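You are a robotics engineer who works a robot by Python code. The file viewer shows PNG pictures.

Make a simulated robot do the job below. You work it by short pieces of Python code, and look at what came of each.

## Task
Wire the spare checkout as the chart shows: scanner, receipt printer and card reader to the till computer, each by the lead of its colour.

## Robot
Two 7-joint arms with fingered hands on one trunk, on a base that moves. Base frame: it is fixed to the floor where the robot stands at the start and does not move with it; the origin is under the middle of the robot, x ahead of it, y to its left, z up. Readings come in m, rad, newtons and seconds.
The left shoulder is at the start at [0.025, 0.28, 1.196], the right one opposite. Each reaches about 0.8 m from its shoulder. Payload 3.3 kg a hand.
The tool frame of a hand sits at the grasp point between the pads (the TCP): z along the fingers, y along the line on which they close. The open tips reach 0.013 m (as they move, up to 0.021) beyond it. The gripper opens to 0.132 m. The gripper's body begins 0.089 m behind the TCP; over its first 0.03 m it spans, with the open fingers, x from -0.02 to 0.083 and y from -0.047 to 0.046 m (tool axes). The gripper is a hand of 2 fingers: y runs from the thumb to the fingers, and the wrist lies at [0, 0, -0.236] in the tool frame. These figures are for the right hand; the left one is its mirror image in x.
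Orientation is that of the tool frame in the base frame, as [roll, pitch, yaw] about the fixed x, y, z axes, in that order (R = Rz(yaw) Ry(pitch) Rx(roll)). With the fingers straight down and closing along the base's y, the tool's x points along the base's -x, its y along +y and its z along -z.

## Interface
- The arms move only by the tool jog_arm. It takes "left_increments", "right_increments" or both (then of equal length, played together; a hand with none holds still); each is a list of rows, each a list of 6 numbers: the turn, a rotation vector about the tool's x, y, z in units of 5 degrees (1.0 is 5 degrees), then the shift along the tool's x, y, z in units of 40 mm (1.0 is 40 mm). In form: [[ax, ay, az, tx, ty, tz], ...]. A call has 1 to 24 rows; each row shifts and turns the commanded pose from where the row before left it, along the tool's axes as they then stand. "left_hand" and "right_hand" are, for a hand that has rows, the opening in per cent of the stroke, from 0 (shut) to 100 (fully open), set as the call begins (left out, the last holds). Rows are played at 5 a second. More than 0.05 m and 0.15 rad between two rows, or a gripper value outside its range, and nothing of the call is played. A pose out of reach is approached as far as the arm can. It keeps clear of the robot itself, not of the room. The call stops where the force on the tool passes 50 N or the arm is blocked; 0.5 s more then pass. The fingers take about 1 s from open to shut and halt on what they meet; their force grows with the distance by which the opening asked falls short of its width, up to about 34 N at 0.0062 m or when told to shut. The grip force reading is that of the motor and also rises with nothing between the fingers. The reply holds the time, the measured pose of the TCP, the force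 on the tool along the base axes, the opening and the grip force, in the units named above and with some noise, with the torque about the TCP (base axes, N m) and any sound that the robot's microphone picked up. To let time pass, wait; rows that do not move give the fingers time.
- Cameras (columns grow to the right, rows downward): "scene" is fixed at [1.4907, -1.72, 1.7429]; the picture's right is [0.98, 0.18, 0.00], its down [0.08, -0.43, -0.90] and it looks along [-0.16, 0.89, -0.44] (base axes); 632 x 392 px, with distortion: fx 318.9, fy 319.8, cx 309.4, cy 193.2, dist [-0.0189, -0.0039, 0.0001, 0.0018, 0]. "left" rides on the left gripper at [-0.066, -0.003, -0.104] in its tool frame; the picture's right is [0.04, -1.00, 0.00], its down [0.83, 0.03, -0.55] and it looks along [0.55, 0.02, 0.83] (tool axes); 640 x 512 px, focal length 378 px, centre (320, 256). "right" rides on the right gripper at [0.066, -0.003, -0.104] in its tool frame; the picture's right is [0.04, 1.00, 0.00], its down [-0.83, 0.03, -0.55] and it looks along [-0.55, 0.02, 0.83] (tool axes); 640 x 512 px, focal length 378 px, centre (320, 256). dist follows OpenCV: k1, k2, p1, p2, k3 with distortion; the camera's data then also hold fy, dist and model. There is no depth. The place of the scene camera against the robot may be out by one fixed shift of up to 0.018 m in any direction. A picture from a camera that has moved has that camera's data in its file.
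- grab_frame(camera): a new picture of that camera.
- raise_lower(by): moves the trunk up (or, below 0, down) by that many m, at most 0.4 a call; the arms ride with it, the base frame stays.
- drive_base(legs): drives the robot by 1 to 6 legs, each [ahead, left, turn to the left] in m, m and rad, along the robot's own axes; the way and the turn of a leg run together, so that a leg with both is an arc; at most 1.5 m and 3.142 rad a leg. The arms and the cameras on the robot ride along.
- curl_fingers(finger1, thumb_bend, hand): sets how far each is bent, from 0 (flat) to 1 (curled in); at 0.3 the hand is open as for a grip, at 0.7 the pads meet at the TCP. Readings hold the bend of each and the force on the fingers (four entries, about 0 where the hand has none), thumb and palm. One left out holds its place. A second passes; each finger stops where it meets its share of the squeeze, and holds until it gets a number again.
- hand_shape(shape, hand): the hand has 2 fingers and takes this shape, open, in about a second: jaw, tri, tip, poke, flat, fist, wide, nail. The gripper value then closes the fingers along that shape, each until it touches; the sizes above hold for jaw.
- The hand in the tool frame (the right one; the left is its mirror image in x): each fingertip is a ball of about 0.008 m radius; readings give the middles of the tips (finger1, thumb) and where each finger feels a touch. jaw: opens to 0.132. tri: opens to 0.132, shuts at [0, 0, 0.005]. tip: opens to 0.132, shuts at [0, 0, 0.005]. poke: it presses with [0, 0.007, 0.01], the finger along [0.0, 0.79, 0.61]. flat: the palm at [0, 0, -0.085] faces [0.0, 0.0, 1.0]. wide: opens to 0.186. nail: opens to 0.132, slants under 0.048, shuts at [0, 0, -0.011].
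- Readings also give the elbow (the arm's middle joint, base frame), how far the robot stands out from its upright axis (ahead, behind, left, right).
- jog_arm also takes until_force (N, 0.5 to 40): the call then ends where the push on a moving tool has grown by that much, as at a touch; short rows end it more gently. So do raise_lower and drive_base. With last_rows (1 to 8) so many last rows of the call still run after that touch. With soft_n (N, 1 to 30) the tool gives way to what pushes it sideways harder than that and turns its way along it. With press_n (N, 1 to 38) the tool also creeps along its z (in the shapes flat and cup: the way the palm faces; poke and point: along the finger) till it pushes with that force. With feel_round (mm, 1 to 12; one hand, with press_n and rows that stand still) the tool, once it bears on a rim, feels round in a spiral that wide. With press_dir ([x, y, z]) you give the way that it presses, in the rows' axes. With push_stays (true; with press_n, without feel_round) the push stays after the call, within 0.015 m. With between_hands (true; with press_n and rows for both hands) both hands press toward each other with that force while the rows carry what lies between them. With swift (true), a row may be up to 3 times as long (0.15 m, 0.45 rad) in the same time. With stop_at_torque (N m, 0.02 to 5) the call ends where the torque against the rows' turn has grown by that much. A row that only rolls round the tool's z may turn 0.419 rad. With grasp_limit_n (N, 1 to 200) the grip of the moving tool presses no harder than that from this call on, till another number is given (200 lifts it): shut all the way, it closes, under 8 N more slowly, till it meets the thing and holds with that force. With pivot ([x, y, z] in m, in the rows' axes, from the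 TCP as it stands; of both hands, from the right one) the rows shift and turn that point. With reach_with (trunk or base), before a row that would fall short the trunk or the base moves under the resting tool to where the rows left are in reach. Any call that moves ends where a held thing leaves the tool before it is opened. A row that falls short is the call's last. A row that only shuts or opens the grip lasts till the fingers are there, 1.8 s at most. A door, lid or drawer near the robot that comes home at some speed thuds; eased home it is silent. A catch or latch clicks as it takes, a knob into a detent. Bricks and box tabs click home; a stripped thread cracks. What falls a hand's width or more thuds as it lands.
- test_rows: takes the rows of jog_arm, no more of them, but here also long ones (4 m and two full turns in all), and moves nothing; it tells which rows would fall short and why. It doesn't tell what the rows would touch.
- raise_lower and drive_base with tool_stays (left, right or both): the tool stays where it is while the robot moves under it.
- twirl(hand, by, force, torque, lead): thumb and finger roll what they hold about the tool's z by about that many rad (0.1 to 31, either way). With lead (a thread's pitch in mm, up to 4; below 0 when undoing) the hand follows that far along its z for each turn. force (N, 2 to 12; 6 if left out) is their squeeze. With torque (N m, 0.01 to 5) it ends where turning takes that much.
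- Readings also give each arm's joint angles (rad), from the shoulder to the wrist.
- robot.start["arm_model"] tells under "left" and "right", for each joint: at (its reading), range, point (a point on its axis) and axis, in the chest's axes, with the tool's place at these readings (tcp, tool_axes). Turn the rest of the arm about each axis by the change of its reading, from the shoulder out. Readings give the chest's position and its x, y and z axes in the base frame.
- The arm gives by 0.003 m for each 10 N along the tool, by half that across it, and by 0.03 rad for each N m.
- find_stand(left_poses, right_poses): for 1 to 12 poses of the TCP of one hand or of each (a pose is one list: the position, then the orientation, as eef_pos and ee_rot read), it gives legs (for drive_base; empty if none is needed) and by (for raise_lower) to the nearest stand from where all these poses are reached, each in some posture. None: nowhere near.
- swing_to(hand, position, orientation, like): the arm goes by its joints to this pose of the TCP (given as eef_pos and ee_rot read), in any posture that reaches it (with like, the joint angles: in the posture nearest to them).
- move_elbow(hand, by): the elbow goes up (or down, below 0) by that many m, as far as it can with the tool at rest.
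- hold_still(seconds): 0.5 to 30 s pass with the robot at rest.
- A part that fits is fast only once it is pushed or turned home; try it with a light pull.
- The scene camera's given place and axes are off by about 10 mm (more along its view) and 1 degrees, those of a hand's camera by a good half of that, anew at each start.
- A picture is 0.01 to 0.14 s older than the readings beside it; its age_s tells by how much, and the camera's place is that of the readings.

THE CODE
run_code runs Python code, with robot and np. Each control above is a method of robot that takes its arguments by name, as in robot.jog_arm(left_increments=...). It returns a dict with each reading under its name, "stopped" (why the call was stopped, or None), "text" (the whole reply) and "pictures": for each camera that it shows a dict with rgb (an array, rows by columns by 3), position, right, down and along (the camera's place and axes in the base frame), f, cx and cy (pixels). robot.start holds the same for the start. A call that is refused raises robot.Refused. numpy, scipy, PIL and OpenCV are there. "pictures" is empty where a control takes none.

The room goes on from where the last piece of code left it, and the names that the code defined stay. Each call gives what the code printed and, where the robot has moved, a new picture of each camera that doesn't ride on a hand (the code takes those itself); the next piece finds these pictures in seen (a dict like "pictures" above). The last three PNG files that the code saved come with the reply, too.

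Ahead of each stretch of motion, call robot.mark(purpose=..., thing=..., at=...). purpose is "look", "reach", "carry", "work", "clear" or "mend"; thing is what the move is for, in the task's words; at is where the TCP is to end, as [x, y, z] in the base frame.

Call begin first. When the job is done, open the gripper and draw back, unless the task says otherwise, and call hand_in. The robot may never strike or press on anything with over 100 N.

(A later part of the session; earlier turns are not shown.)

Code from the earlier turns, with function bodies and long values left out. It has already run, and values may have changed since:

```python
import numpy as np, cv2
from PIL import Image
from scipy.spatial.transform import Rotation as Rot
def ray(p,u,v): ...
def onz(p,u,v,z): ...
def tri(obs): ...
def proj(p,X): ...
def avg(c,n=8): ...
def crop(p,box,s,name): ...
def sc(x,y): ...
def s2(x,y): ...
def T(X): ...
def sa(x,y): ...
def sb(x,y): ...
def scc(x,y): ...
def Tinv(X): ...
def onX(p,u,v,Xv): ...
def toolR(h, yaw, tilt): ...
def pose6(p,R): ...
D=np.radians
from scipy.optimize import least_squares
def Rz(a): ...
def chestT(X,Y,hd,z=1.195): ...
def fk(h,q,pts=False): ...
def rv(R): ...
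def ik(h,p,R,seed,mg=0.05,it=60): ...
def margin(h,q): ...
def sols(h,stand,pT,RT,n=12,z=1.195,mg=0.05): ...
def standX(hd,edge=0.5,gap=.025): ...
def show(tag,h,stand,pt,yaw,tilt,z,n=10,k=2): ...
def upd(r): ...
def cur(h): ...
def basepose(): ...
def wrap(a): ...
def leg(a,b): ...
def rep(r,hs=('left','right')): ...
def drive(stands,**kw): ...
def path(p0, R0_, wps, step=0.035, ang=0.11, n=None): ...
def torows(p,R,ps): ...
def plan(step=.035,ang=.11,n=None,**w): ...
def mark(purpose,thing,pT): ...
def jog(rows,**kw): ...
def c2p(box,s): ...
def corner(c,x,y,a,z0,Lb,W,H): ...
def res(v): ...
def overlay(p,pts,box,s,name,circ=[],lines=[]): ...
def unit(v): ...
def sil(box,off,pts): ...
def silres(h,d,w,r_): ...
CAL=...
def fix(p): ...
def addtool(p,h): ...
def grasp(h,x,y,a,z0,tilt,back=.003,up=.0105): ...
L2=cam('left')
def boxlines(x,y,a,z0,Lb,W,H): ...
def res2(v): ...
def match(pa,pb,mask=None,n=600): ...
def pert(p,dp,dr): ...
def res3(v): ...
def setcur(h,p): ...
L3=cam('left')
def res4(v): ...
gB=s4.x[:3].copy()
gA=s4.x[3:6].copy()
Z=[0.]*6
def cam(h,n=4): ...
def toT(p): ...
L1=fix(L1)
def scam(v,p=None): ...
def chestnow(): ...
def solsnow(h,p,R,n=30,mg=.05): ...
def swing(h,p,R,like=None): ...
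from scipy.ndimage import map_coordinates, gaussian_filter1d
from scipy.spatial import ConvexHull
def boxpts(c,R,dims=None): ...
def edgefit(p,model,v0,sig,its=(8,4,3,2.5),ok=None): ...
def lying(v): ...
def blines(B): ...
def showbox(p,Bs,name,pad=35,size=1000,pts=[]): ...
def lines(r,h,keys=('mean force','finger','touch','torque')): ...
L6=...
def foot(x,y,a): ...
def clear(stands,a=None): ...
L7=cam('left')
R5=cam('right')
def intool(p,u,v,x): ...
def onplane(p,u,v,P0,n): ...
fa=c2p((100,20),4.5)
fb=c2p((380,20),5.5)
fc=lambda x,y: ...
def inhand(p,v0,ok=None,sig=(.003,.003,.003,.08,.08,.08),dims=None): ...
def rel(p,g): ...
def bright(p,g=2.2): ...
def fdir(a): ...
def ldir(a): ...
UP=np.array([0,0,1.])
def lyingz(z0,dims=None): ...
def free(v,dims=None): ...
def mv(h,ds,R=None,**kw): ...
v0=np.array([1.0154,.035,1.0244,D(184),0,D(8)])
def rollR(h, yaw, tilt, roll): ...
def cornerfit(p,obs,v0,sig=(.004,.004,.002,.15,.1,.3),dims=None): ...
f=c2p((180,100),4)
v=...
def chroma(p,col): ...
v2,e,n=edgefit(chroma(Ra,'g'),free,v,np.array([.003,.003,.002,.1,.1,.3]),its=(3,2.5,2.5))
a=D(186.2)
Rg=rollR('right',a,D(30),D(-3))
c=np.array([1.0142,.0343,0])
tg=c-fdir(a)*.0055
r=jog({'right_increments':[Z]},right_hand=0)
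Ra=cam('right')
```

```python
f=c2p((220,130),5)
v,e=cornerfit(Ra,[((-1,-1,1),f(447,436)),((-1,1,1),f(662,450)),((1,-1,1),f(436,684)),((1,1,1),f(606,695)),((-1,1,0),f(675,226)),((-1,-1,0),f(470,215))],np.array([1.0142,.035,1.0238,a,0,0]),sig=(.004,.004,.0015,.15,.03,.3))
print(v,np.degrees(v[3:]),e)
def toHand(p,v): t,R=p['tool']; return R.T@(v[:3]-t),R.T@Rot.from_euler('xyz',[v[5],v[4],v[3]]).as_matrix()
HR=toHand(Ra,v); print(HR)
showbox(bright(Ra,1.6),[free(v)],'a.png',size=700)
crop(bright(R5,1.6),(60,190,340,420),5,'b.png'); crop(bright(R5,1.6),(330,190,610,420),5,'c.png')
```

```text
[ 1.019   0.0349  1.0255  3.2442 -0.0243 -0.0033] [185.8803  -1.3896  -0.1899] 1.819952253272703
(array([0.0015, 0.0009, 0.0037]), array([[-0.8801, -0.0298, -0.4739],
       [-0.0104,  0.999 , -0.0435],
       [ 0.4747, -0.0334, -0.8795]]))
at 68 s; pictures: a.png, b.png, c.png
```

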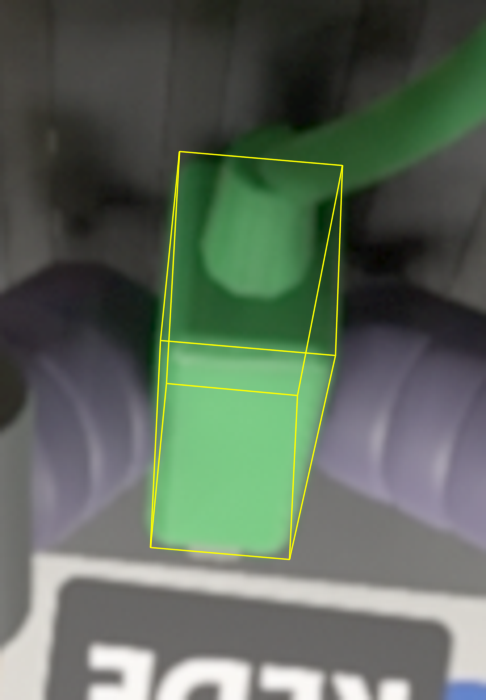

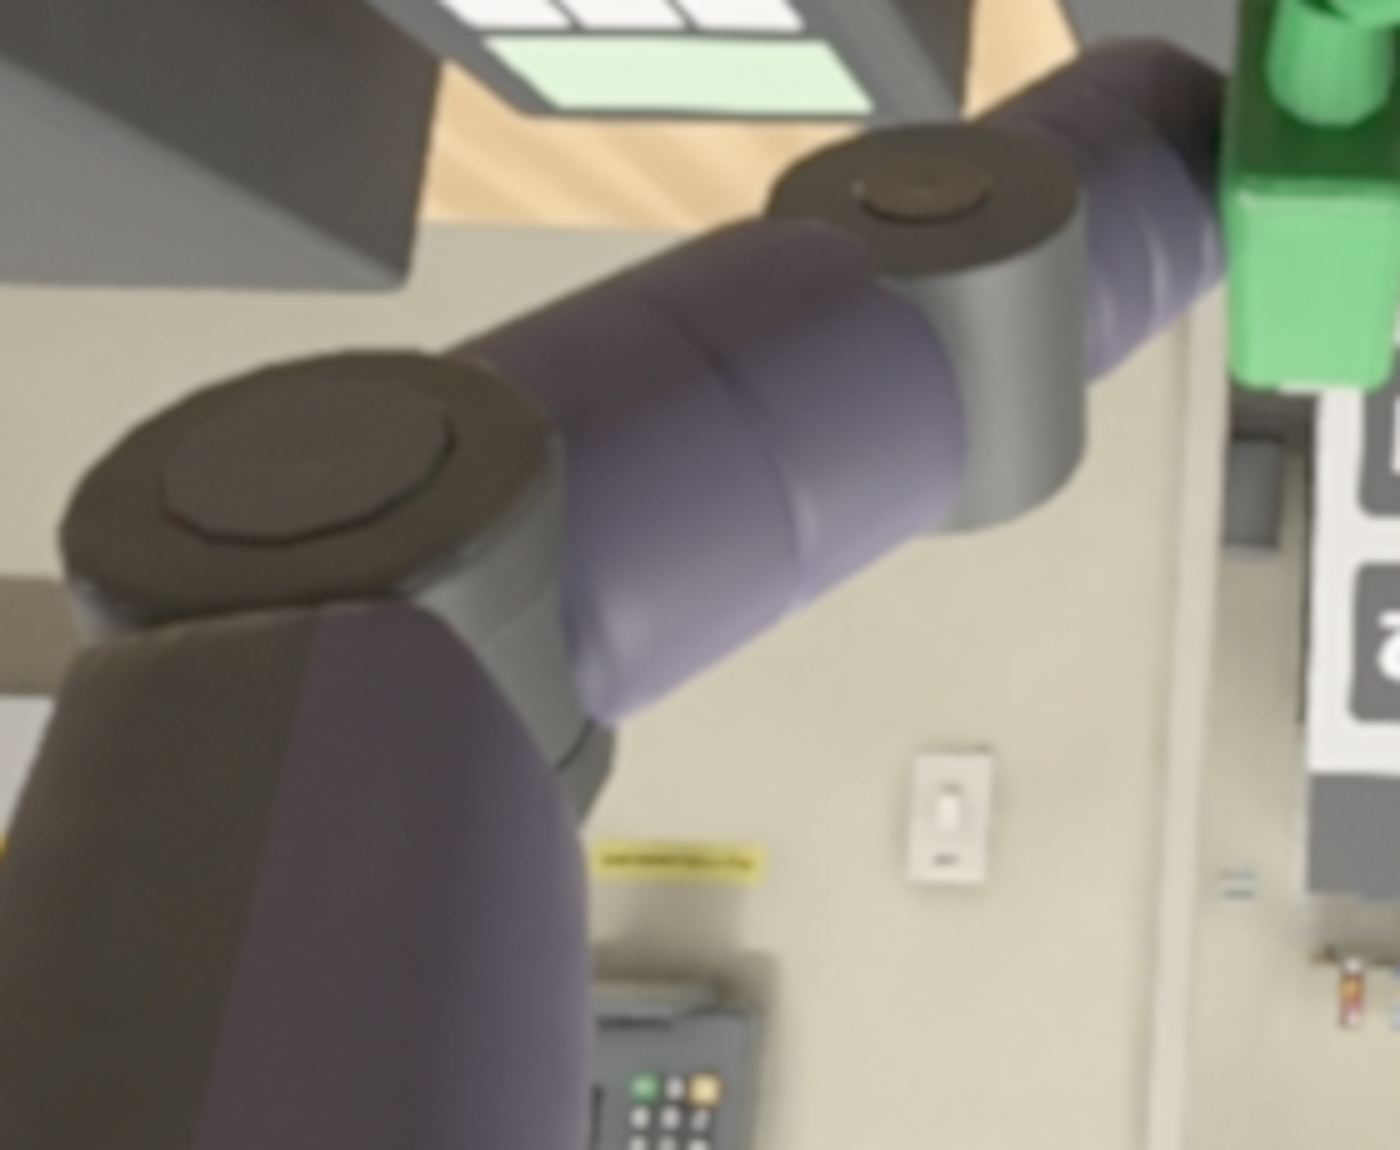

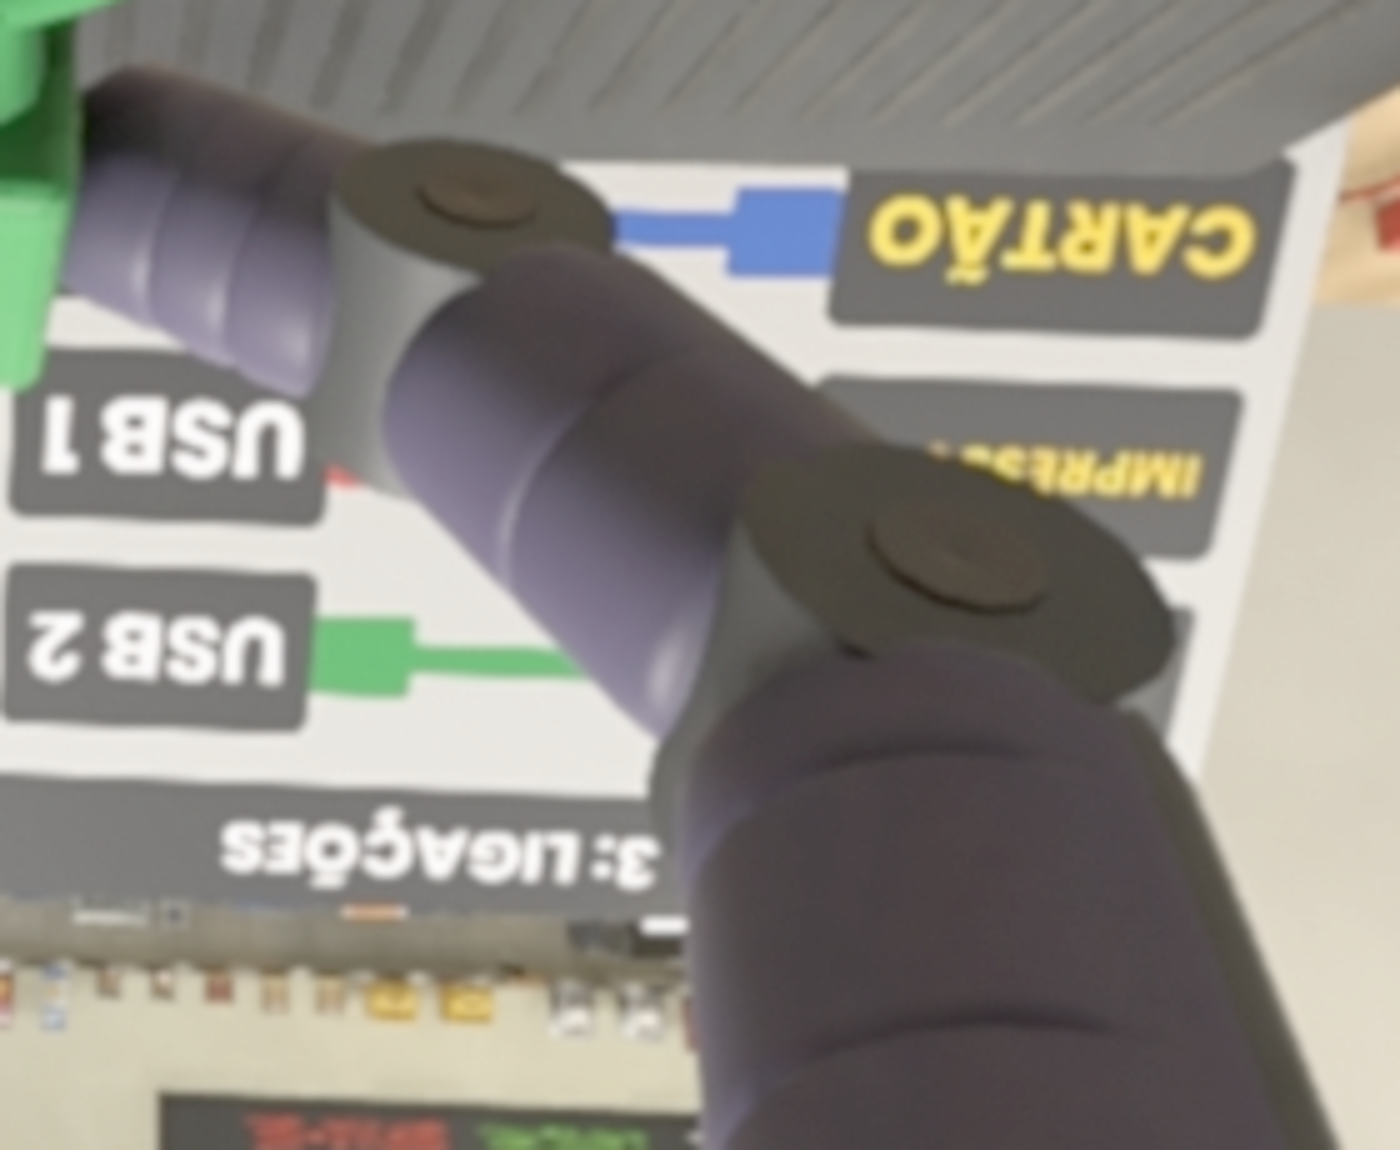

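```python
HL=(np.array([.0013,-.0008,.0075]),toolR('left',0,D(35)).T)
HR=(np.array([-.0008,.0007,.0052]),HR[1])
HH={'left':HL,'right':HR}; TIP=.0272
def plugR(yaw,roll,pitch=0): return Rot.from_euler('xyz',[roll,pitch,yaw]).as_matrix()
def toolfor(h,tip,yaw,roll,pitch=0):
    c,Rp=HH[h]; Rd=plugR(yaw,roll,pitch); R=Rd@Rp.T; return np.array(tip)-Rd[:,0]*TIP-R@c,R
A=D(184); F_=fdir(A)
sU2=np.array([1.0985,-.060,.949]); sSC=np.array([1.115,-.2386,.949])
wr=[(cur('right')[0]+[.01,0,.025],cur('right')[1]),toolfor('right',(1.12,-.01,1.055),A,D(25)),toolfor('right',(1.14,-.045,1.01),A,D(75)),toolfor('right',sU2-F_*.032+UP*.016,A,D(90))]
wl=[(cur('left')[0]+[.02,-.003,.01],cur('left')[1]),toolfor('left',(1.13,-.15,1.07),A,D(-20)),toolfor('left',(1.16,-.215,1.02),A,D(-70)),toolfor('left',sSC-F_*.032+UP*.016,A,D(-90))]
rows=plan(left=wl,right=wr); t=robot.test_rows(**rows)['text']; print(len(rows['left_increments']),t)
if 'every row is in reach' in t:
    mark('carry','green lead',wr[-1][0])
    r=jog(rows); print(wl[-1][0],wr[-1][0])
    La=cam('left'); Ra=cam('right'); crop(bright(La,1.4),(0,0,640,512),2,'a.png'); crop(bright(Ra,1.4),(0,0,640,512),2,'b.png')
    S3=avg('scene',8); crop(S3,(235,130,365,270),8,'c.png')
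```

```text
16 every row is in reach
left fingertips at the last pose, as now bent (base frame): [[1.113, -0.457, 0.976], [1.113, -0.457, 0.955]]
right fingertips at the last pose, as now bent (base frame): [[1.126, -0.274, 0.975], [1.126, -0.272, 0.953]]
t 73.5 stopped: None base [ 1.597 -0.038] 183.1 chest z 1.4022 out [0.453, 0.298, 0.457, 0.405]
  left [ 1.1797 -0.2414  0.9667] yaw 129.3 tilt 90.3 roll 89.7 F [ 0.1  0.4 -0.7] w 0.017 g 33.8 q [0.454, 0.515, -1.63, 0.742, 0.96, 0.784, 1.307] elb [ 1.48 -0.44  1.16]
  right [ 1.1602 -0.053   0.9625] yaw -116.6 tilt 88.0 roll 87.1 F [-0.6 -0.1  0. ] w 0.0096 g 15.4 q [0.426, 0.253, -1.025, 0.86, -0.166, 0.71, 0.34] elb [1.43 0.28 1.15]
[ 1.1798 -0.2395  0.9658] [ 1.1604 -0.0514  0.9645]
at 74 s; pictures: scene, a.png, b.png, c.png
```

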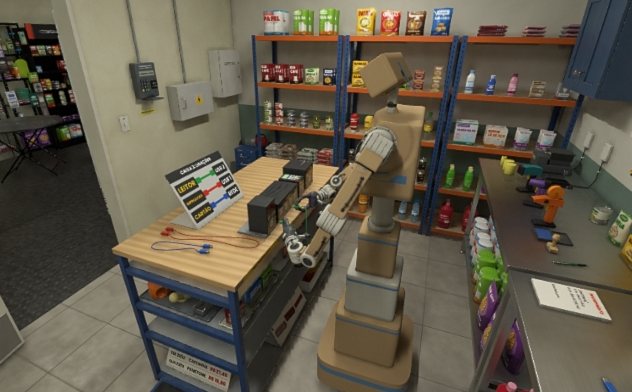

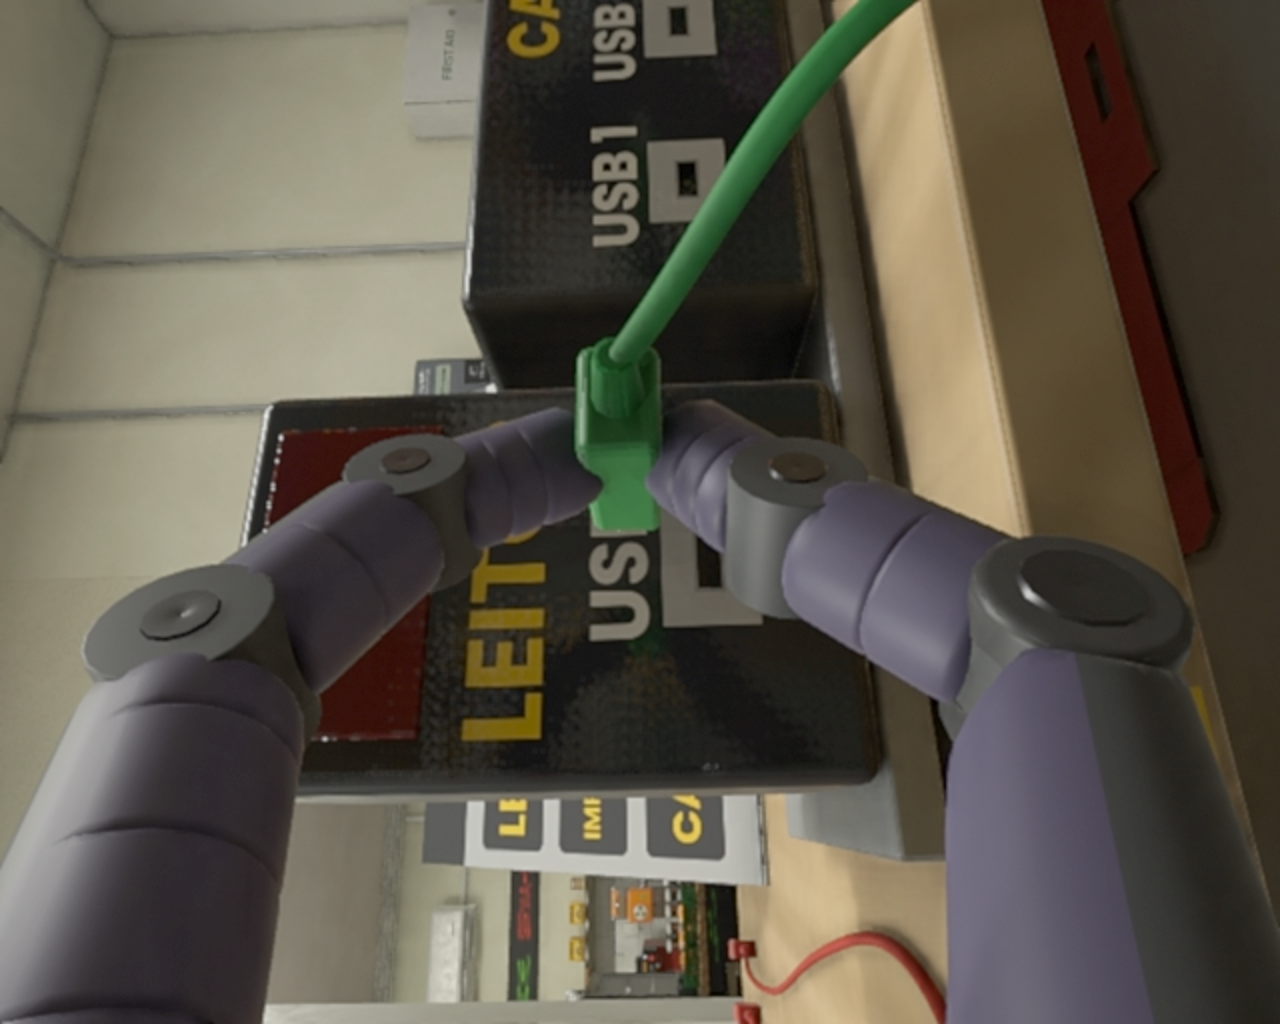

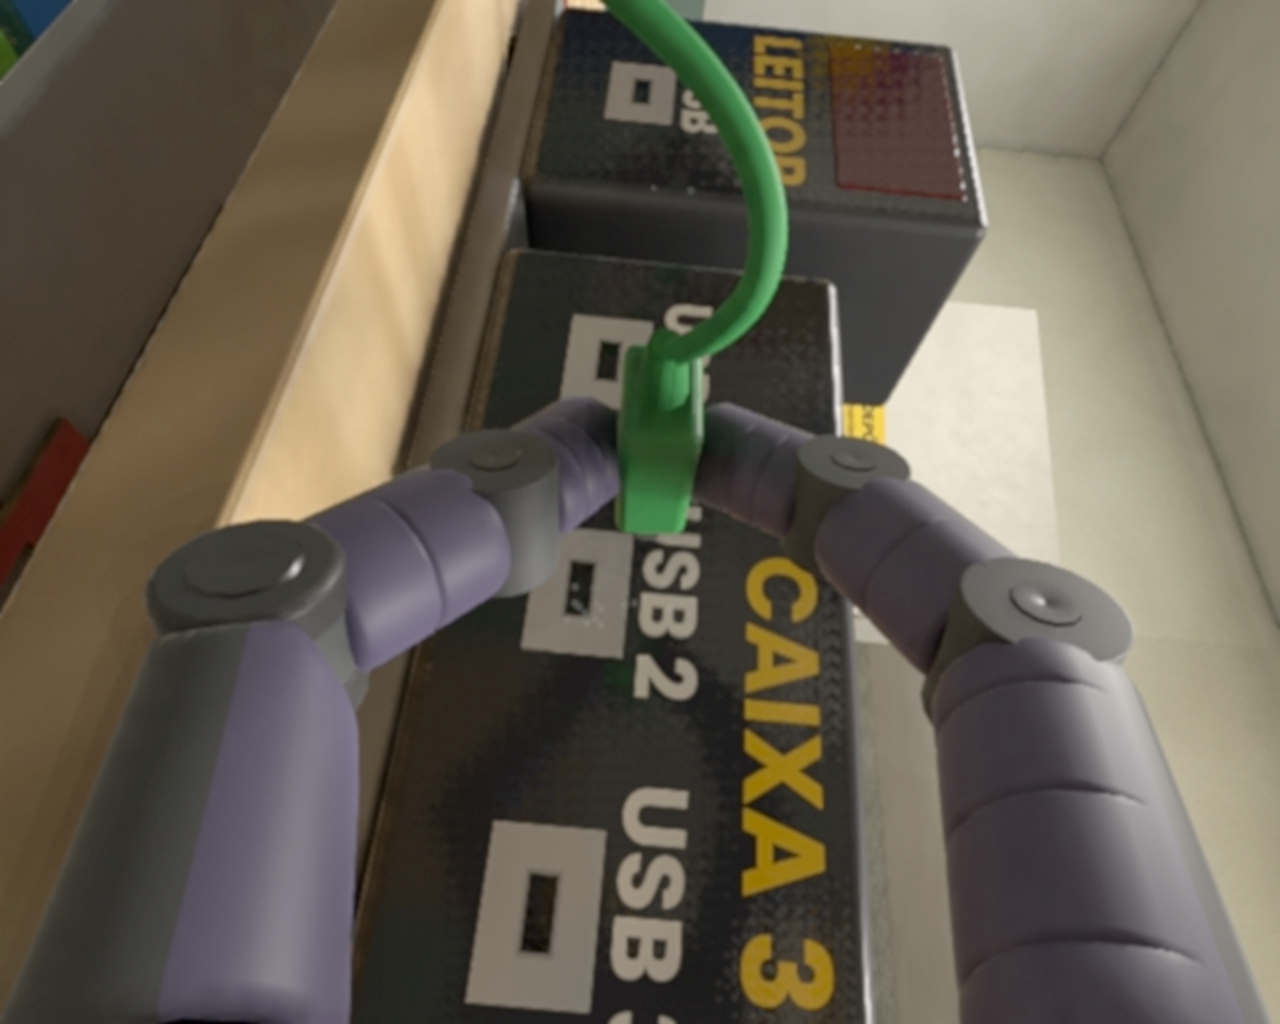

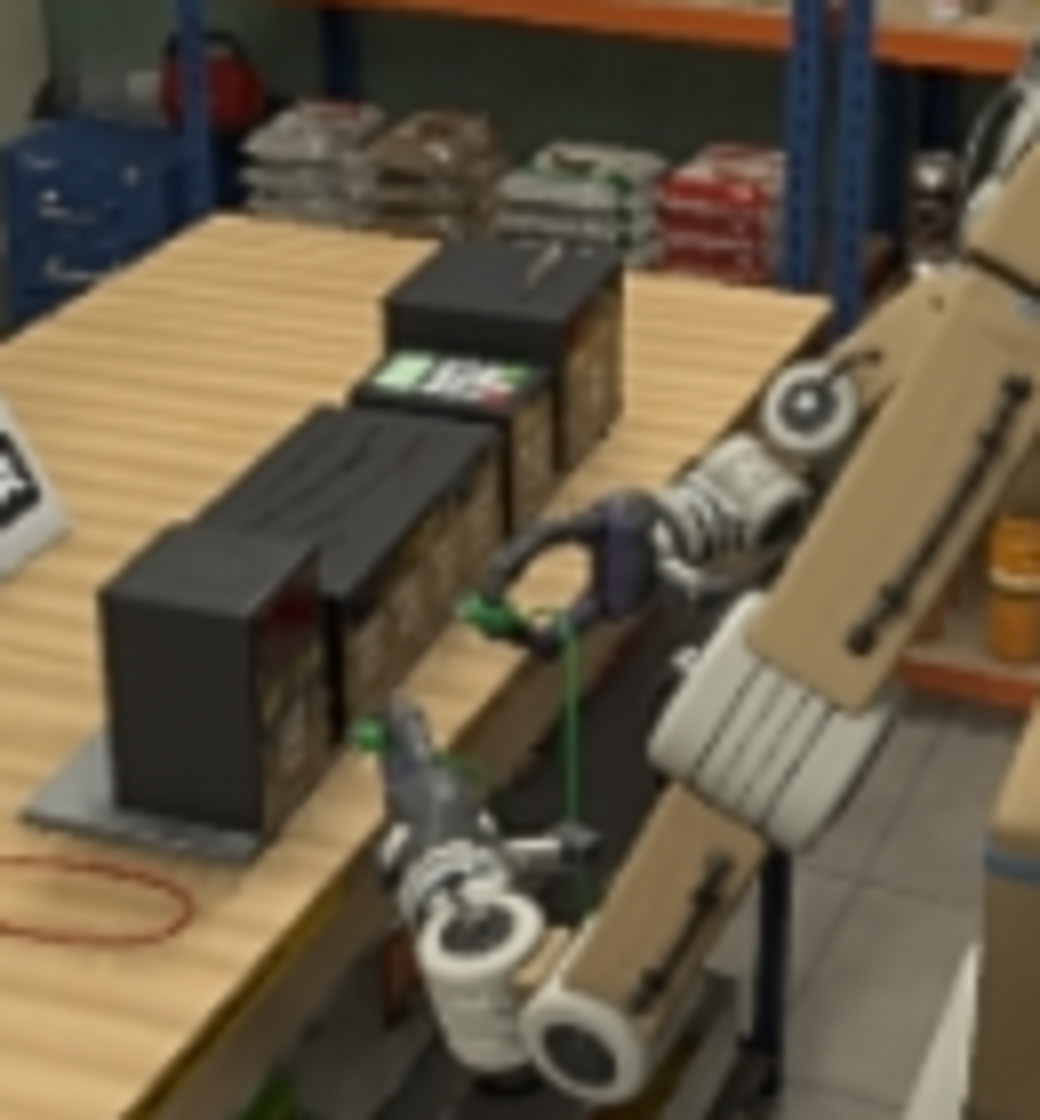

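```python
PA={'R5':R5,'L7':L7,'La':La,'Ra':Ra}
SN=['SC','U1','U2','U3','RE','CA']
# panel: x0, yaw, z, frame w, frame h, then the six sockets along the row
def sockc(g,n): return np.array([g[0],0,g[2]])+ldir(g[1])*g[5+SN.index(n)]
def sq(g,n,w=None,hh=None):
    c=sockc(g,n); w=w or g[3]; hh=hh or g[4]
    return [c+ldir(g[1])*i*w/2+UP*j*hh/2 for i,j in [(-1,-1),(1,-1),(1,1),(-1,1)]]
h2=lambda x,y:np.array([x/2-.5,y/2-.5])
man=[('La','U1',2,h2(647,142)),('La','U1',1,h2(722,138)),('La','U1',3,h2(651,224)),('La','U2',3,h2(645,59)),('La','U2',0,h2(717,54)),('La','SC',3,h2(663,627)),('La','SC',0,h2(762,624)),
('Ra','SC',0,h2(613,61)),('Ra','SC',1,h2(605,120)),('Ra','SC',2,h2(671,124)),('Ra','U1',0,h2(572,314)),('Ra','U1',3,h2(654,321)),('Ra','U2',1,h2(522,649)),('Ra','U2',2,h2(623,659)),('Ra','U2',3,h2(632,533)),('Ra','U3',0,h2(493,821)),('Ra','U3',3,h2(606,828)),('Ra','U3',2,h2(588,1012)),('Ra','U3',1,h2(466,1002))]
for n,f,q in [('CA',fa,[(354,108),(155,109),(131,237),(335,237)]),('RE',fa,[(1090,99),(882,101),(874,232),(1087,232)]),('U3',fb,[(353,116),(87,117),(90,282),(360,278)])]:
    man+=[('R5',n,i,np.array(f(*u))) for i,u in enumerate(q)]
man+=[('R5','U2',0,np.array(fb(927,110))),('R5','U2',3,np.array(fb(950,277))),('R5','U2',2,np.array(fb(672,278))),('R5','U1',1,np.array(fb(1245,106))),('R5','U1',2,np.array(fb(1273,273)))]
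man+=[('L7','SC',i,np.array(fc(*u))) for i,u in [(3,(225,340)),(2,(497,472)),(1,(413,578)),(0,(160,440))]]
names=list(PA)
def unpack(x):
    CAL['left']=(x[11:14],x[14:17]);CAL['right']=(x[17:20],x[20:23])
    return {n:pert(PA[n],x[23+6*i:26+6*i],x[26+6*i:29+6*i]) for i,n in enumerate(names)}
def priors(x):
    o=[x[11:14]/.006,x[14:17]/.008,x[17:20]/.006,x[20:23]/.008]
    for i in range(len(names)): o+=[x[23+6*i:26+6*i]/.0009,x[26+6*i:29+6*i]/.002]
    o+=[(x[11:14]-CALF['left'][0])/np.array([.001,.004,.004]),(x[17:20]-CALF['right'][0])/np.array([.001,.004,.004]),(x[11:14]-x[17:20]-CALF['left'][0]+CALF['right'][0])/.0015]
    return np.concatenate(o)
CALF=dict(CAL)
def resb(x):
    Q=unpack(x); return np.r_[np.concatenate([(proj(Q[p],sq(x,n)[i])-u)/.5 for p,n,i,u in man]),priors(x)]
x0=np.r_[1.094,D(4),.949,.031,.023,-.239,-.126,-.06,.005,.072,.18,CAL['left'][0],CAL['left'][1],CAL['right'][0],CAL['right'][1],np.zeros(24)]
sb_=least_squares(resb,x0,x_scale=.001); x=sb_.x; sd=np.sqrt(np.diag(np.linalg.inv(sb_.jac.T@sb_.jac)))
print(x[:11],np.degrees(x[1]),x[11:23],x[23:].reshape(-1,6),sd[:23],np.abs(sb_.fun[:2*len(man)]).max(),sep='\n')
Q=unpack(x); FN=fdir(x[1]); FP=sockc(x,'U2')
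print('plate foot',onplane(Q['La'],*h2(826,30),FP,FN),onplane(Q['La'],*h2(880,380),FP,FN),onplane(Q['La'],*h2(938,700),FP,FN),onplane(Q['Ra'],*h2(500,80),FP,FN),onplane(Q['Ra'],*h2(405,430),FP,FN),onplane(Q['Ra'],*h2(350,760),FP,FN))
print('pc top',onplane(Q['La'],*h2(466,290),FP,FN),onplane(Q['Ra'],*h2(835,300),FP,FN),'pc foot',onplane(Q['La'],*h2(815,280),FP,FN),onplane(Q['Ra'],*h2(500,270),FP,FN))
print('edge',onz(Q['La'],*h2(928,0),.901),onz(Q['La'],*h2(1022,530),.901),onz(Q['Ra'],*h2(440,0),.901),onz(Q['Ra'],*h2(222,520),.901))
for n in SN: print(n,sockc(x,n))
```

```text
[ 1.0963  0.0729  0.95    0.0309  0.0225 -0.2398 -0.1241 -0.058   0.008
  0.0738  0.1844]
4.174949505368915
[ 0.0034  0.003   0.009  -0.0046 -0.0011 -0.0014 -0.0015  0.0035  0.0018
 -0.0072 -0.0035 -0.0093]
[[ 0.0003 -0.0002 -0.0001 -0.0002  0.0005  0.0006]
 [-0.     -0.0003  0.0001 -0.0005  0.0001  0.    ]
 [-0.0001  0.0003  0.0001  0.0003  0.0003 -0.0002]
 [-0.0002  0.0002 -0.0001  0.001  -0.0004 -0.    ]]
[0.0026 0.0031 0.0009 0.0002 0.0002 0.0015 0.001  0.0009 0.001  0.0013
 0.0021 0.0007 0.0018 0.0016 0.0042 0.0042 0.0027 0.0007 0.0014 0.0018
 0.0032 0.0033 0.002 ]
1.8481923094988701
plate foot [ 1.1011 -0.0649  0.9035] [ 1.1104 -0.1924  0.9038] [ 1.1162 -0.2724  0.9021] [ 1.1137 -0.238   0.9019] [ 1.1033 -0.096   0.9012] [ 1.0975 -0.0161  0.9077]
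pc top [ 1.1079 -0.1591  1.0125] [ 1.1076 -0.154   1.0132] pc foot [ 1.108  -0.1607  0.917 ] [ 1.1075 -0.1527  0.916 ]
edge [ 1.1647 -0.1317  0.901 ] [ 1.1644 -0.2477  0.901 ] [ 1.1625 -0.1846  0.901 ] [ 1.1612 -0.0347  0.901 ]
SC [ 1.1138 -0.2392  0.95  ]
U1 [ 1.1053 -0.1237  0.95  ]
U2 [ 1.1005 -0.0578  0.95  ]
U3 [1.0957 0.008  0.95  ]
RE [1.0909 0.0736 0.95  ]
CA [1.0829 0.1839 0.95  ]
at 74 s; pictures: none, as the robot has not moved
```

```python
PAN=x.copy(); QLa,QRa=Q['La'],Q['Ra']
RR=.0015
def rbox(c,R,dims): return boxpts(c,R,np.array(dims)-2*RR)
def edgeobs(p,B,Wd,ok=None,thr=1.0):
    img=p['rgb'].astype(float); U=np.array([proj(p,X) for X in B]); hv=ConvexHull(U).vertices; obs=[]; cen=U.mean(0)
    dep=(B-p['position'])@p['along']
    for a,b in zip(hv,np.roll(hv,-1)):
        d=U[b]-U[a]; Ln=np.linalg.norm(d)
        if Ln<7: continue
        n=np.array([d[1],-d[0]])/Ln; sg=np.sign(n@(U[a]-cen)); n=n*sg
        for t in np.linspace(.05,.95,max(3,int(Ln/2))):
            u=U[a]+t*d+n*RR*p['f']/(dep[a]*(1-t)+dep[b]*t)
            if ok is not None and not ok(u): continue
            ss_=np.arange(-Wd-2,Wd+2.01,.125); q=u+ss_[:,None]*n
            pr=np.array([map_coordinates(img[...,k],[q[:,1],q[:,0]],order=1,mode='nearest') for k in range(3)])
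            gr=gaussian_filter1d(pr,6,axis=1,order=1)*2
            gd=np.sqrt(((gr-gr.mean(0))**2).sum(0)*4+gr.mean(0)**2)[16:-16]; i=gd.argmax()
            if 0<i<len(gd)-1 and gd[i]>thr: obs.append((a,b,sg,t,u+ss_[16+i]*n))
    return obs
def edgeres(p,B,obs):
    V=np.array([proj(p,X) for X in B]); dep=(B-p['position'])@p['along']; o=[]
    for a,b,sg,t,u in obs:
        d=unit(V[b]-V[a]); o.append(sg*(np.array([d[1],-d[0]])@(u-V[a]))-RR*p['f']/(dep[a]*(1-t)+dep[b]*t))
    return np.array(o)
def multifit(mod,v0,sig,its=(5,3,2,2),oks=None):
    v=np.array(v0,float); sig=np.array(sig)
    for Wd in its:
        O=[edgeobs(p,B,Wd,oks[i] if oks else None) for i,(p,B) in enumerate(mod(v))]
        s=least_squares(lambda w:np.r_[np.concatenate([edgeres(p,B,o) for (p,B),o in zip(mod(w),O)]),(w-v0)/sig],v,loss='soft_l1' if Wd>3.5 else 'cauchy',f_scale=.7,x_scale=sig); v=s.x
    return v,O,s
def mod(v):
    d=v[7:10]; bx=lambda g:rbox(np.array([g[0],g[1],v[6]+d[2]/2]),Rz(g[2]),d)
    a_,b_,c_=pert(L1,v[10:13],np.zeros(3)),pert(L2,v[13:16],np.zeros(3)),pert(L3,v[16:19],np.zeros(3))
    return [(a_,bx(v[:3])),(a_,bx(v[3:6])),(b_,bx(v[:3])),(c_,bx(v[:3]))]
v,O,s=multifit(mod,np.r_[gB+[-.001,.0015,0],gA+[-.001,.0015,0],.902,.031,.0115,.016,0,-.0003,.0006,0,.0005,-.0013,.0005,0,.0008],[.004,.004,.1]*2+[.001,.003,.002,.002]+[.0007]*9)
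print(v,[len(o) for o in O],np.median(np.abs(s.fun)))
def showobs(p,B,obs,name,pad=25,size=700):
    U=np.array([proj(p,X) for X in B]); lo=U.min(0)-pad; hi=U.max(0)+pad; b=tuple(int(x) for x in np.r_[lo,hi]); s_=size/max(b[2]-b[0],b[3]-b[1])
    overlay(bright(p,1.4),[],b,s_,name,lines=blines(B)); im=np.array(Image.open(name))
    for o,e in zip(obs,edgeres(p,B,obs)): cv2.circle(im,tuple(int(k) for k in (o[4]+.5-b[:2])*s_),2,(0,255,255) if abs(e)<.7 else (255,0,0),-1)
    Image.fromarray(im).save(name)
for i,n in zip([0,2,3],'abc'): showobs(*mod(v)[i],O[i],n+'.png',size=500)
VD=v.copy()
```

```text
Traceback (most recent call last):
  File "code49", line 35, in mod
    return [(a_,bx(v[:3])),(a_,bx(v[3:6])),(b_,bx(v[:3])),(c_,bx(v[:3]))]
                ~~^^^^^^^
  File "code49", line 33, in <lambda>
    d=v[7:10]; bx=lambda g:rbox(np.array([g[0],g[1],v[6]+d[2]/2]),Rz(g[2]),d)
                           ~~~~^^^^^^^^^^^^^^^^^^^^^^^^^^^^^^^^^^^^^^^^^^^^^^
  File "code49", line 4, in rbox
    def rbox(c,R,dims): return boxpts(c,R,np.array(dims)-2*RR)
                               ~~~~~~^^^^^^^^^^^^^^^^^^^^^^^^^
  File "code26", line 5, in boxpts
    Lb,W,H=dims or PL; return np.array([c+R@np.array([i*Lb/2,j*W/2,k*H/2]) for i in(-1,1) for j in(-1,1) for k in(-1,1)])
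           ^^^^^^^^^^
ValueError: The truth value of an array with more than one element is ambiguous. Use a.any() or a.all()
at 74 s; pictures: none, as the robot has not moved
```

```python
def rbox(c,R,dims): return boxpts(c,R,tuple(np.array(dims)-2*RR))
v,O,s=multifit(mod,np.r_[gB+[-.001,.0015,0],gA+[-.001,.0015,0],.902,.031,.0115,.016,0,-.0003,.0006,0,.0005,-.0013,.0005,0,.0008],[.004,.004,.1]*2+[.001,.003,.002,.002]+[.0007]*9)
print(v,[len(o) for o in O],np.median(np.abs(s.fun)))
def showobs(p,B,obs,name,pad=25,size=700):
    U=np.array([proj(p,X) for X in B]); lo=U.min(0)-pad; hi=U.max(0)+pad; b=tuple(int(x) for x in np.r_[lo,hi]); s_=size/max(b[2]-b[0],b[3]-b[1])
    overlay(bright(p,1.4),[],b,s_,name,lines=blines(B)); im=np.array(Image.open(name))
    for o,e in zip(obs,edgeres(p,B,obs)): cv2.circle(im,tuple(int(k) for k in (o[4]+.5-b[:2])*s_),2,(0,255,255) if abs(e)<.7 else (255,0,0),-1)
    Image.fromarray(im).save(name)
for i,n in zip([0,2,3],'abc'): showobs(*mod(v)[i],O[i],n+'.png',size=500)
VD=v.copy()
```

```text
[ 0.7549  0.2912 -0.8809  0.7243  0.2659 -0.8788  0.9017  0.0311  0.0115
  0.0172  0.     -0.0003  0.0003 -0.0002  0.0005 -0.0012  0.0007  0.0001
  0.001 ] [68, 69, 92, 94] 0.12118146678407338
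at 74 s; pictures: a.png, b.png, c.png
```

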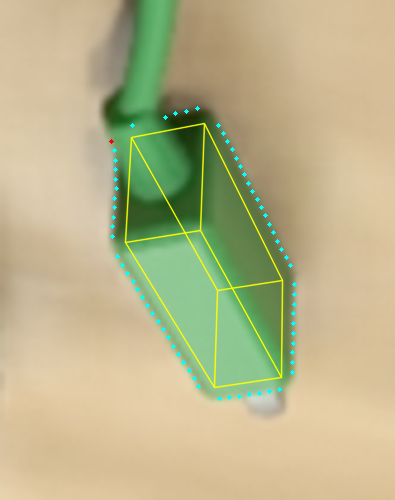

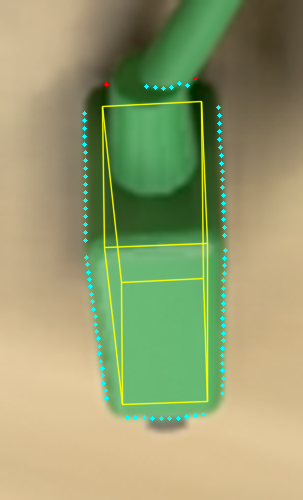

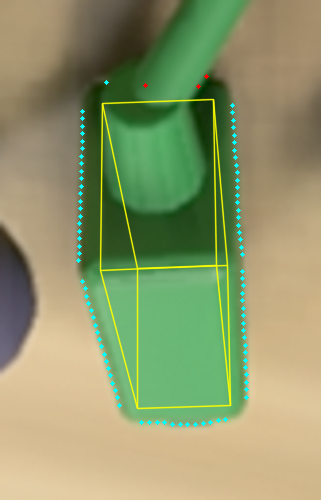

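```python
PU=(.0311,.0115,.0172)
def fithand(p,H0,col,dims,ok=None,sig=(.002,.002,.002,.08,.03,.06),name=None,raw=False):
    t,R=p['tool']; pc=p if raw else chroma(p,col)
    m=lambda v:[(pc,rbox(t+R@(H0[0]+v[:3]),R@H0[1]@Rot.from_rotvec(v[3:]).as_matrix(),dims))]
    v,O,s=multifit(m,np.zeros(6),sig,oks=[ok]); H=(H0[0]+v[:3],H0[1]@Rot.from_rotvec(v[3:]).as_matrix())
    print('hand fit',H[0],'d',(v[:3]*1e3).round(1),np.degrees(v[3:]).round(1),len(O[0]),round(np.median(np.abs(s.fun)),2),'tip',(H[0]+H[1][:,0]*TIP))
    if name: showobs(p,m(v)[0][1],O[0],name,size=550)
    return H
TIP=.0275
okL=lambda u:u[1]<203 or u[1]>250
H1=fithand(QLa,HL,'g',PU,okL,name='a.png'); H1b=fithand(fix(L6),HL,'g',PU,okL,name='c.png')
H2=fithand(QRa,HR,'g',PU,lambda u:u[1]<200 or u[1]>243,name='b.png')
def plugw(h,p,H=None):
    t,R=p['tool']; H=H or HH[h]; Rw=R@H[1]; return t+R@H[0]+Rw[:,0]*TIP,np.degrees(Rot.from_matrix(Rw).as_euler('xyz'))
print(plugw('left',QLa,H1),plugw('right',QRa,H2))
```

```text
hand fit [ 0.0001 -0.0004  0.0056] d [-1.2  0.4 -1.9] [2.8 5.9 0.9] 45 0.23 tip [ 0.0209 -0.0009  0.0236]
hand fit [ 0.0012 -0.0004  0.0078] d [-0.1  0.4  0.3] [-0.4  3.9 -0.1] 46 0.13 tip [ 0.0226 -0.0004  0.0251]
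hand fit [0.0006 0.0006 0.0041] d [ 1.4 -0.1 -1.1] [-2.3  5.8  1.3] 50 0.34 tip [-0.0222  0.001   0.0195]
(array([ 1.1492, -0.2358,  0.9662]), array([-87.3414,   0.8504, 178.1629])) (array([ 1.1314, -0.0605,  0.9644]), array([  87.2816,   -1.5353, -170.3942]))
at 74 s; pictures: a.png, c.png, b.png
```

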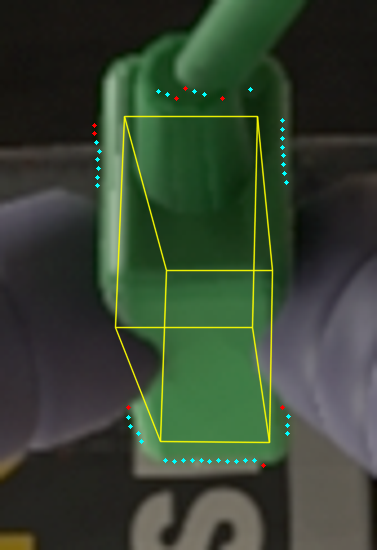

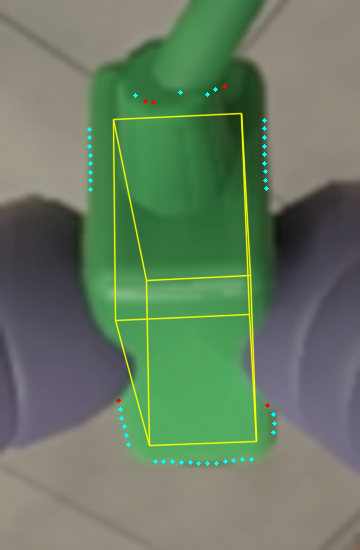

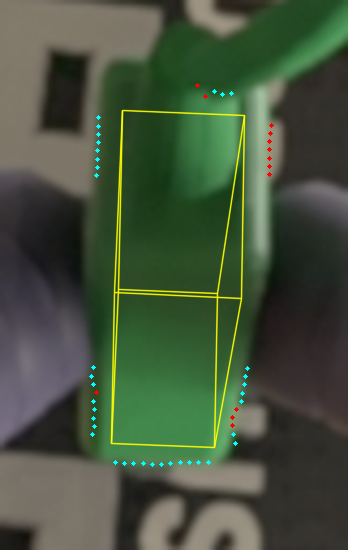

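```python
def grid(p,box,s,name,g=1.5):
    im=np.array(Image.fromarray(bright(p,g)['rgb']).crop(box).resize((int((box[2]-box[0])*s),int((box[3]-box[1])*s)),Image.BICUBIC))
    if name: Image.fromarray(im).save(name)
    return im
Image.fromarray(np.hstack([grid(QLa,(275,155,345,280),8,None),grid(QRa,(295,155,365,280),8,None)])).save('a.png')
```

```text
at 74 s; pictures: a.png
```

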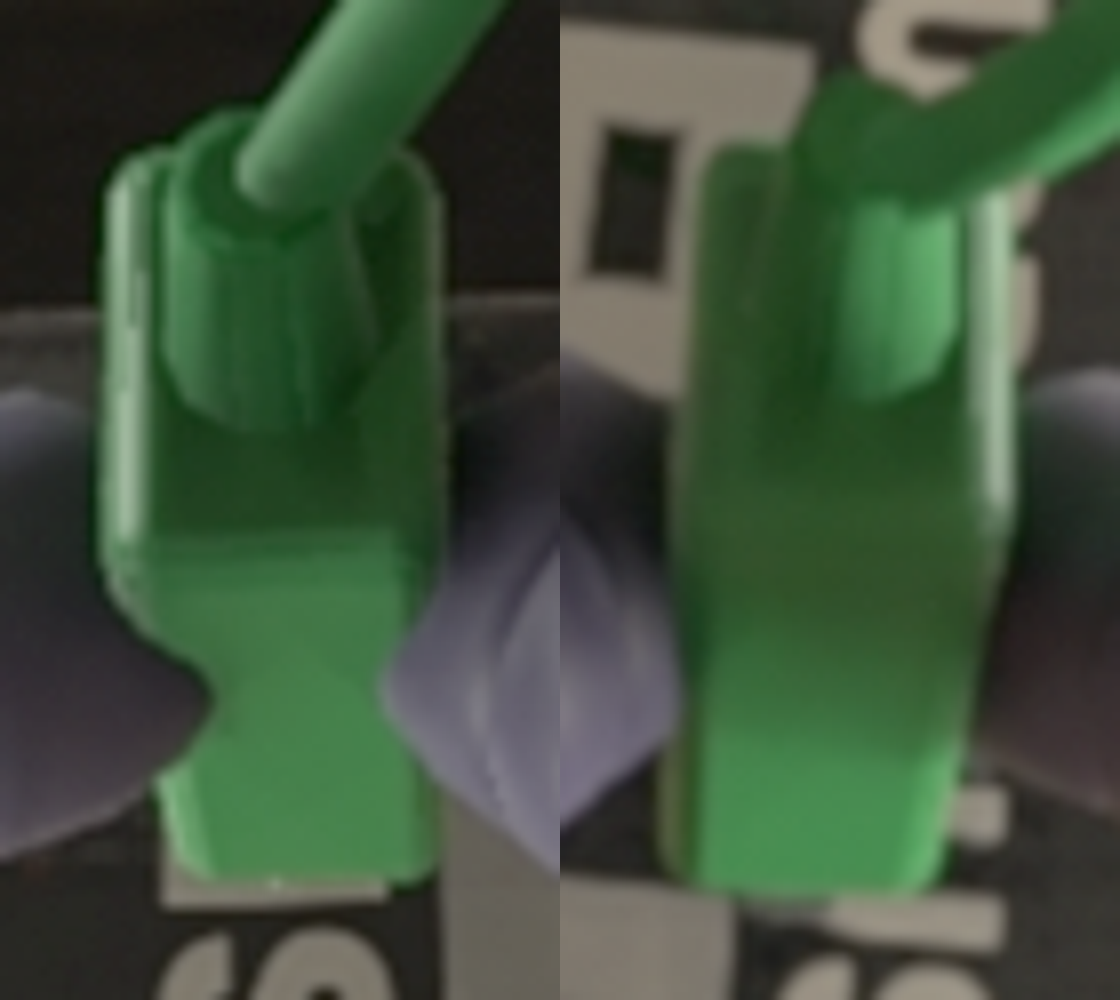

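```python
def hulldist(p,B,us):
    U=np.array([proj(p,X) for X in B]); hv=ConvexHull(U).vertices; dep=(B-p['position'])@p['along']; out=[]
    for u in us:
        best=(1e9,0); inside=True
        for a,b in zip(hv,np.roll(hv,-1)):
            d=U[b]-U[a]; t=np.clip((u-U[a])@d/(d@d),0,1); e=np.linalg.norm(u-U[a]-t*d)
            if d[0]*(u-U[a])[1]-d[1]*(u-U[a])[0]<0: inside=False
            if e<best[0]: best=(e,RR*p['f']/(dep[a]*(1-t)+dep[b]*t))
        out.append((-best[0] if inside else best[0])-best[1])
    return np.array(out)
def fithandpts(p,H0,us,dims,sig=(.003,.002,.003,.06,.02,.06)):
    t,R=p['tool']; us=np.array(us)
    B=lambda v:rbox(t+R@(H0[0]+v[:3]),R@H0[1]@Rot.from_rotvec(v[3:]).as_matrix(),dims)
    s=least_squares(lambda v:np.r_[hulldist(p,B(v),us)/.5,v/np.array(sig)],np.zeros(6),x_scale=np.array(sig)); v=s.x
    H=(H0[0]+v[:3],H0[1]@Rot.from_rotvec(v[3:]).as_matrix())
    print('hand fit',H[0],'d',(v[:3]*1e3).round(1),np.degrees(v[3:]).round(1),(s.fun[:len(us)]*.5).round(1),'tip',(H[0]+H[1][:,0]*TIP))
    return H
f=c2p((275,155),8); H1=fithandpts(QLa,HL,[f(*u) for u in [(165,147),(395,143),(103,250),(98,520),(442,230),(446,480),(240,886),(400,884),(160,790),(441,820)]],PU)
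f=c2p((295-70,155),8); H2=fithandpts(QRa,HR,[f(*u) for u in [(750,142),(697,200),(672,480),(660,820),(1012,230),(1016,490),(962,780),(720,893),(900,893)]],PU)
print(plugw('left',QLa,H1),plugw('right',QRa,H2),sep='\n')
HH={'left':H1,'right':H2}
```

```text
hand fit [-0.002  -0.0008  0.0044] d [-3.3  0.  -3.1] [ 1.7 -0.2 -0.1] [-0.   0.1  0.7 -0.2  0.4  0.3  0.2  0.  -0.4 -0.6] tip [ 0.0206 -0.0007  0.0201]
hand fit [0.0029 0.     0.0022] d [ 3.7 -0.7 -3. ] [-4.3  1.  -1.1] [-0.  -0.1  0.4  0.5  0.4 -0.6  1.2  0.1 -0.5] tip [-0.021  -0.0008  0.0157]
(array([ 1.1516, -0.2384,  0.9663]), array([ -88.4213,   -0.2617, -175.7661]))
(array([ 1.134 , -0.0574,  0.9627]), array([  85.4361,    0.7634, -175.2627]))
at 74 s; pictures: none, as the robot has not moved
```

```python
def settip(h,H,tilt):
    Rp=toolR(h,0,D(tilt)).T; tip=H[0]+H[1][:,0]*TIP; HH[h]=(tip-Rp[:,0]*TIP,Rp)
settip('left',H1,35); settip('right',H2,29.5)
A=np.pi+PAN[1]; F_=fdir(A); SK={n:sockc(PAN,n) for n in SN}
setcur('right',QRa)
tg=toolfor('right',SK['U2']-F_*.008,A,D(88.5),D(.5)); mid=toolfor('right',SK['U2']-F_*.012+UP*.006,A,D(88.5),D(.5))
mark('work','green lead',toolfor('right',SK['U2']+F_*.012,A,D(88.5))[0])
r=jog(plan(right=[mid,tg],step=.005),until_force=3); lines(r,'right'); print(tg[0])
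Rb=cam('right'); crop(bright(Rb,1.5),(200,130,440,370),4.5,'a.png')
```

```text
t 75.6 stopped: stopped in row 6 (right hand): the force on the tool changed by as much as was asked; the commanded pose now lies on the row's line, as far along as the tool got base [ 1.597 -0.038] 183.1 chest z 1.4045 out [0.479, 0.298, 0.454, 0.357]
  right [ 1.1323 -0.0514  0.952 ] yaw -116.9 tilt 88.0 roll 88.0 F [-0.1 -0.2  2.3] w 0.0092 g 18.7 q [0.55, 0.103, -1.056, 0.476, -0.182, 0.906, 0.368] elb [1.4  0.23 1.16]
['right_wrist_torque: [0.1, -0.01, 0.02]', 'right_finger forces: [16.4, 0.0, 0.0, 0.1, 18.8, 0.0]', 'right_fingertips: [[-0.0001, 0.0107, 0.0043], [-0.0003, -0.0101, 0.0044]]', 'right_touch: [[0.0007, 0.0068, 0.0037], [0.0, -0.0054, 0.0037]]']
[ 1.1342 -0.0521  0.9511]
at 76 s; pictures: scene, a.png
```

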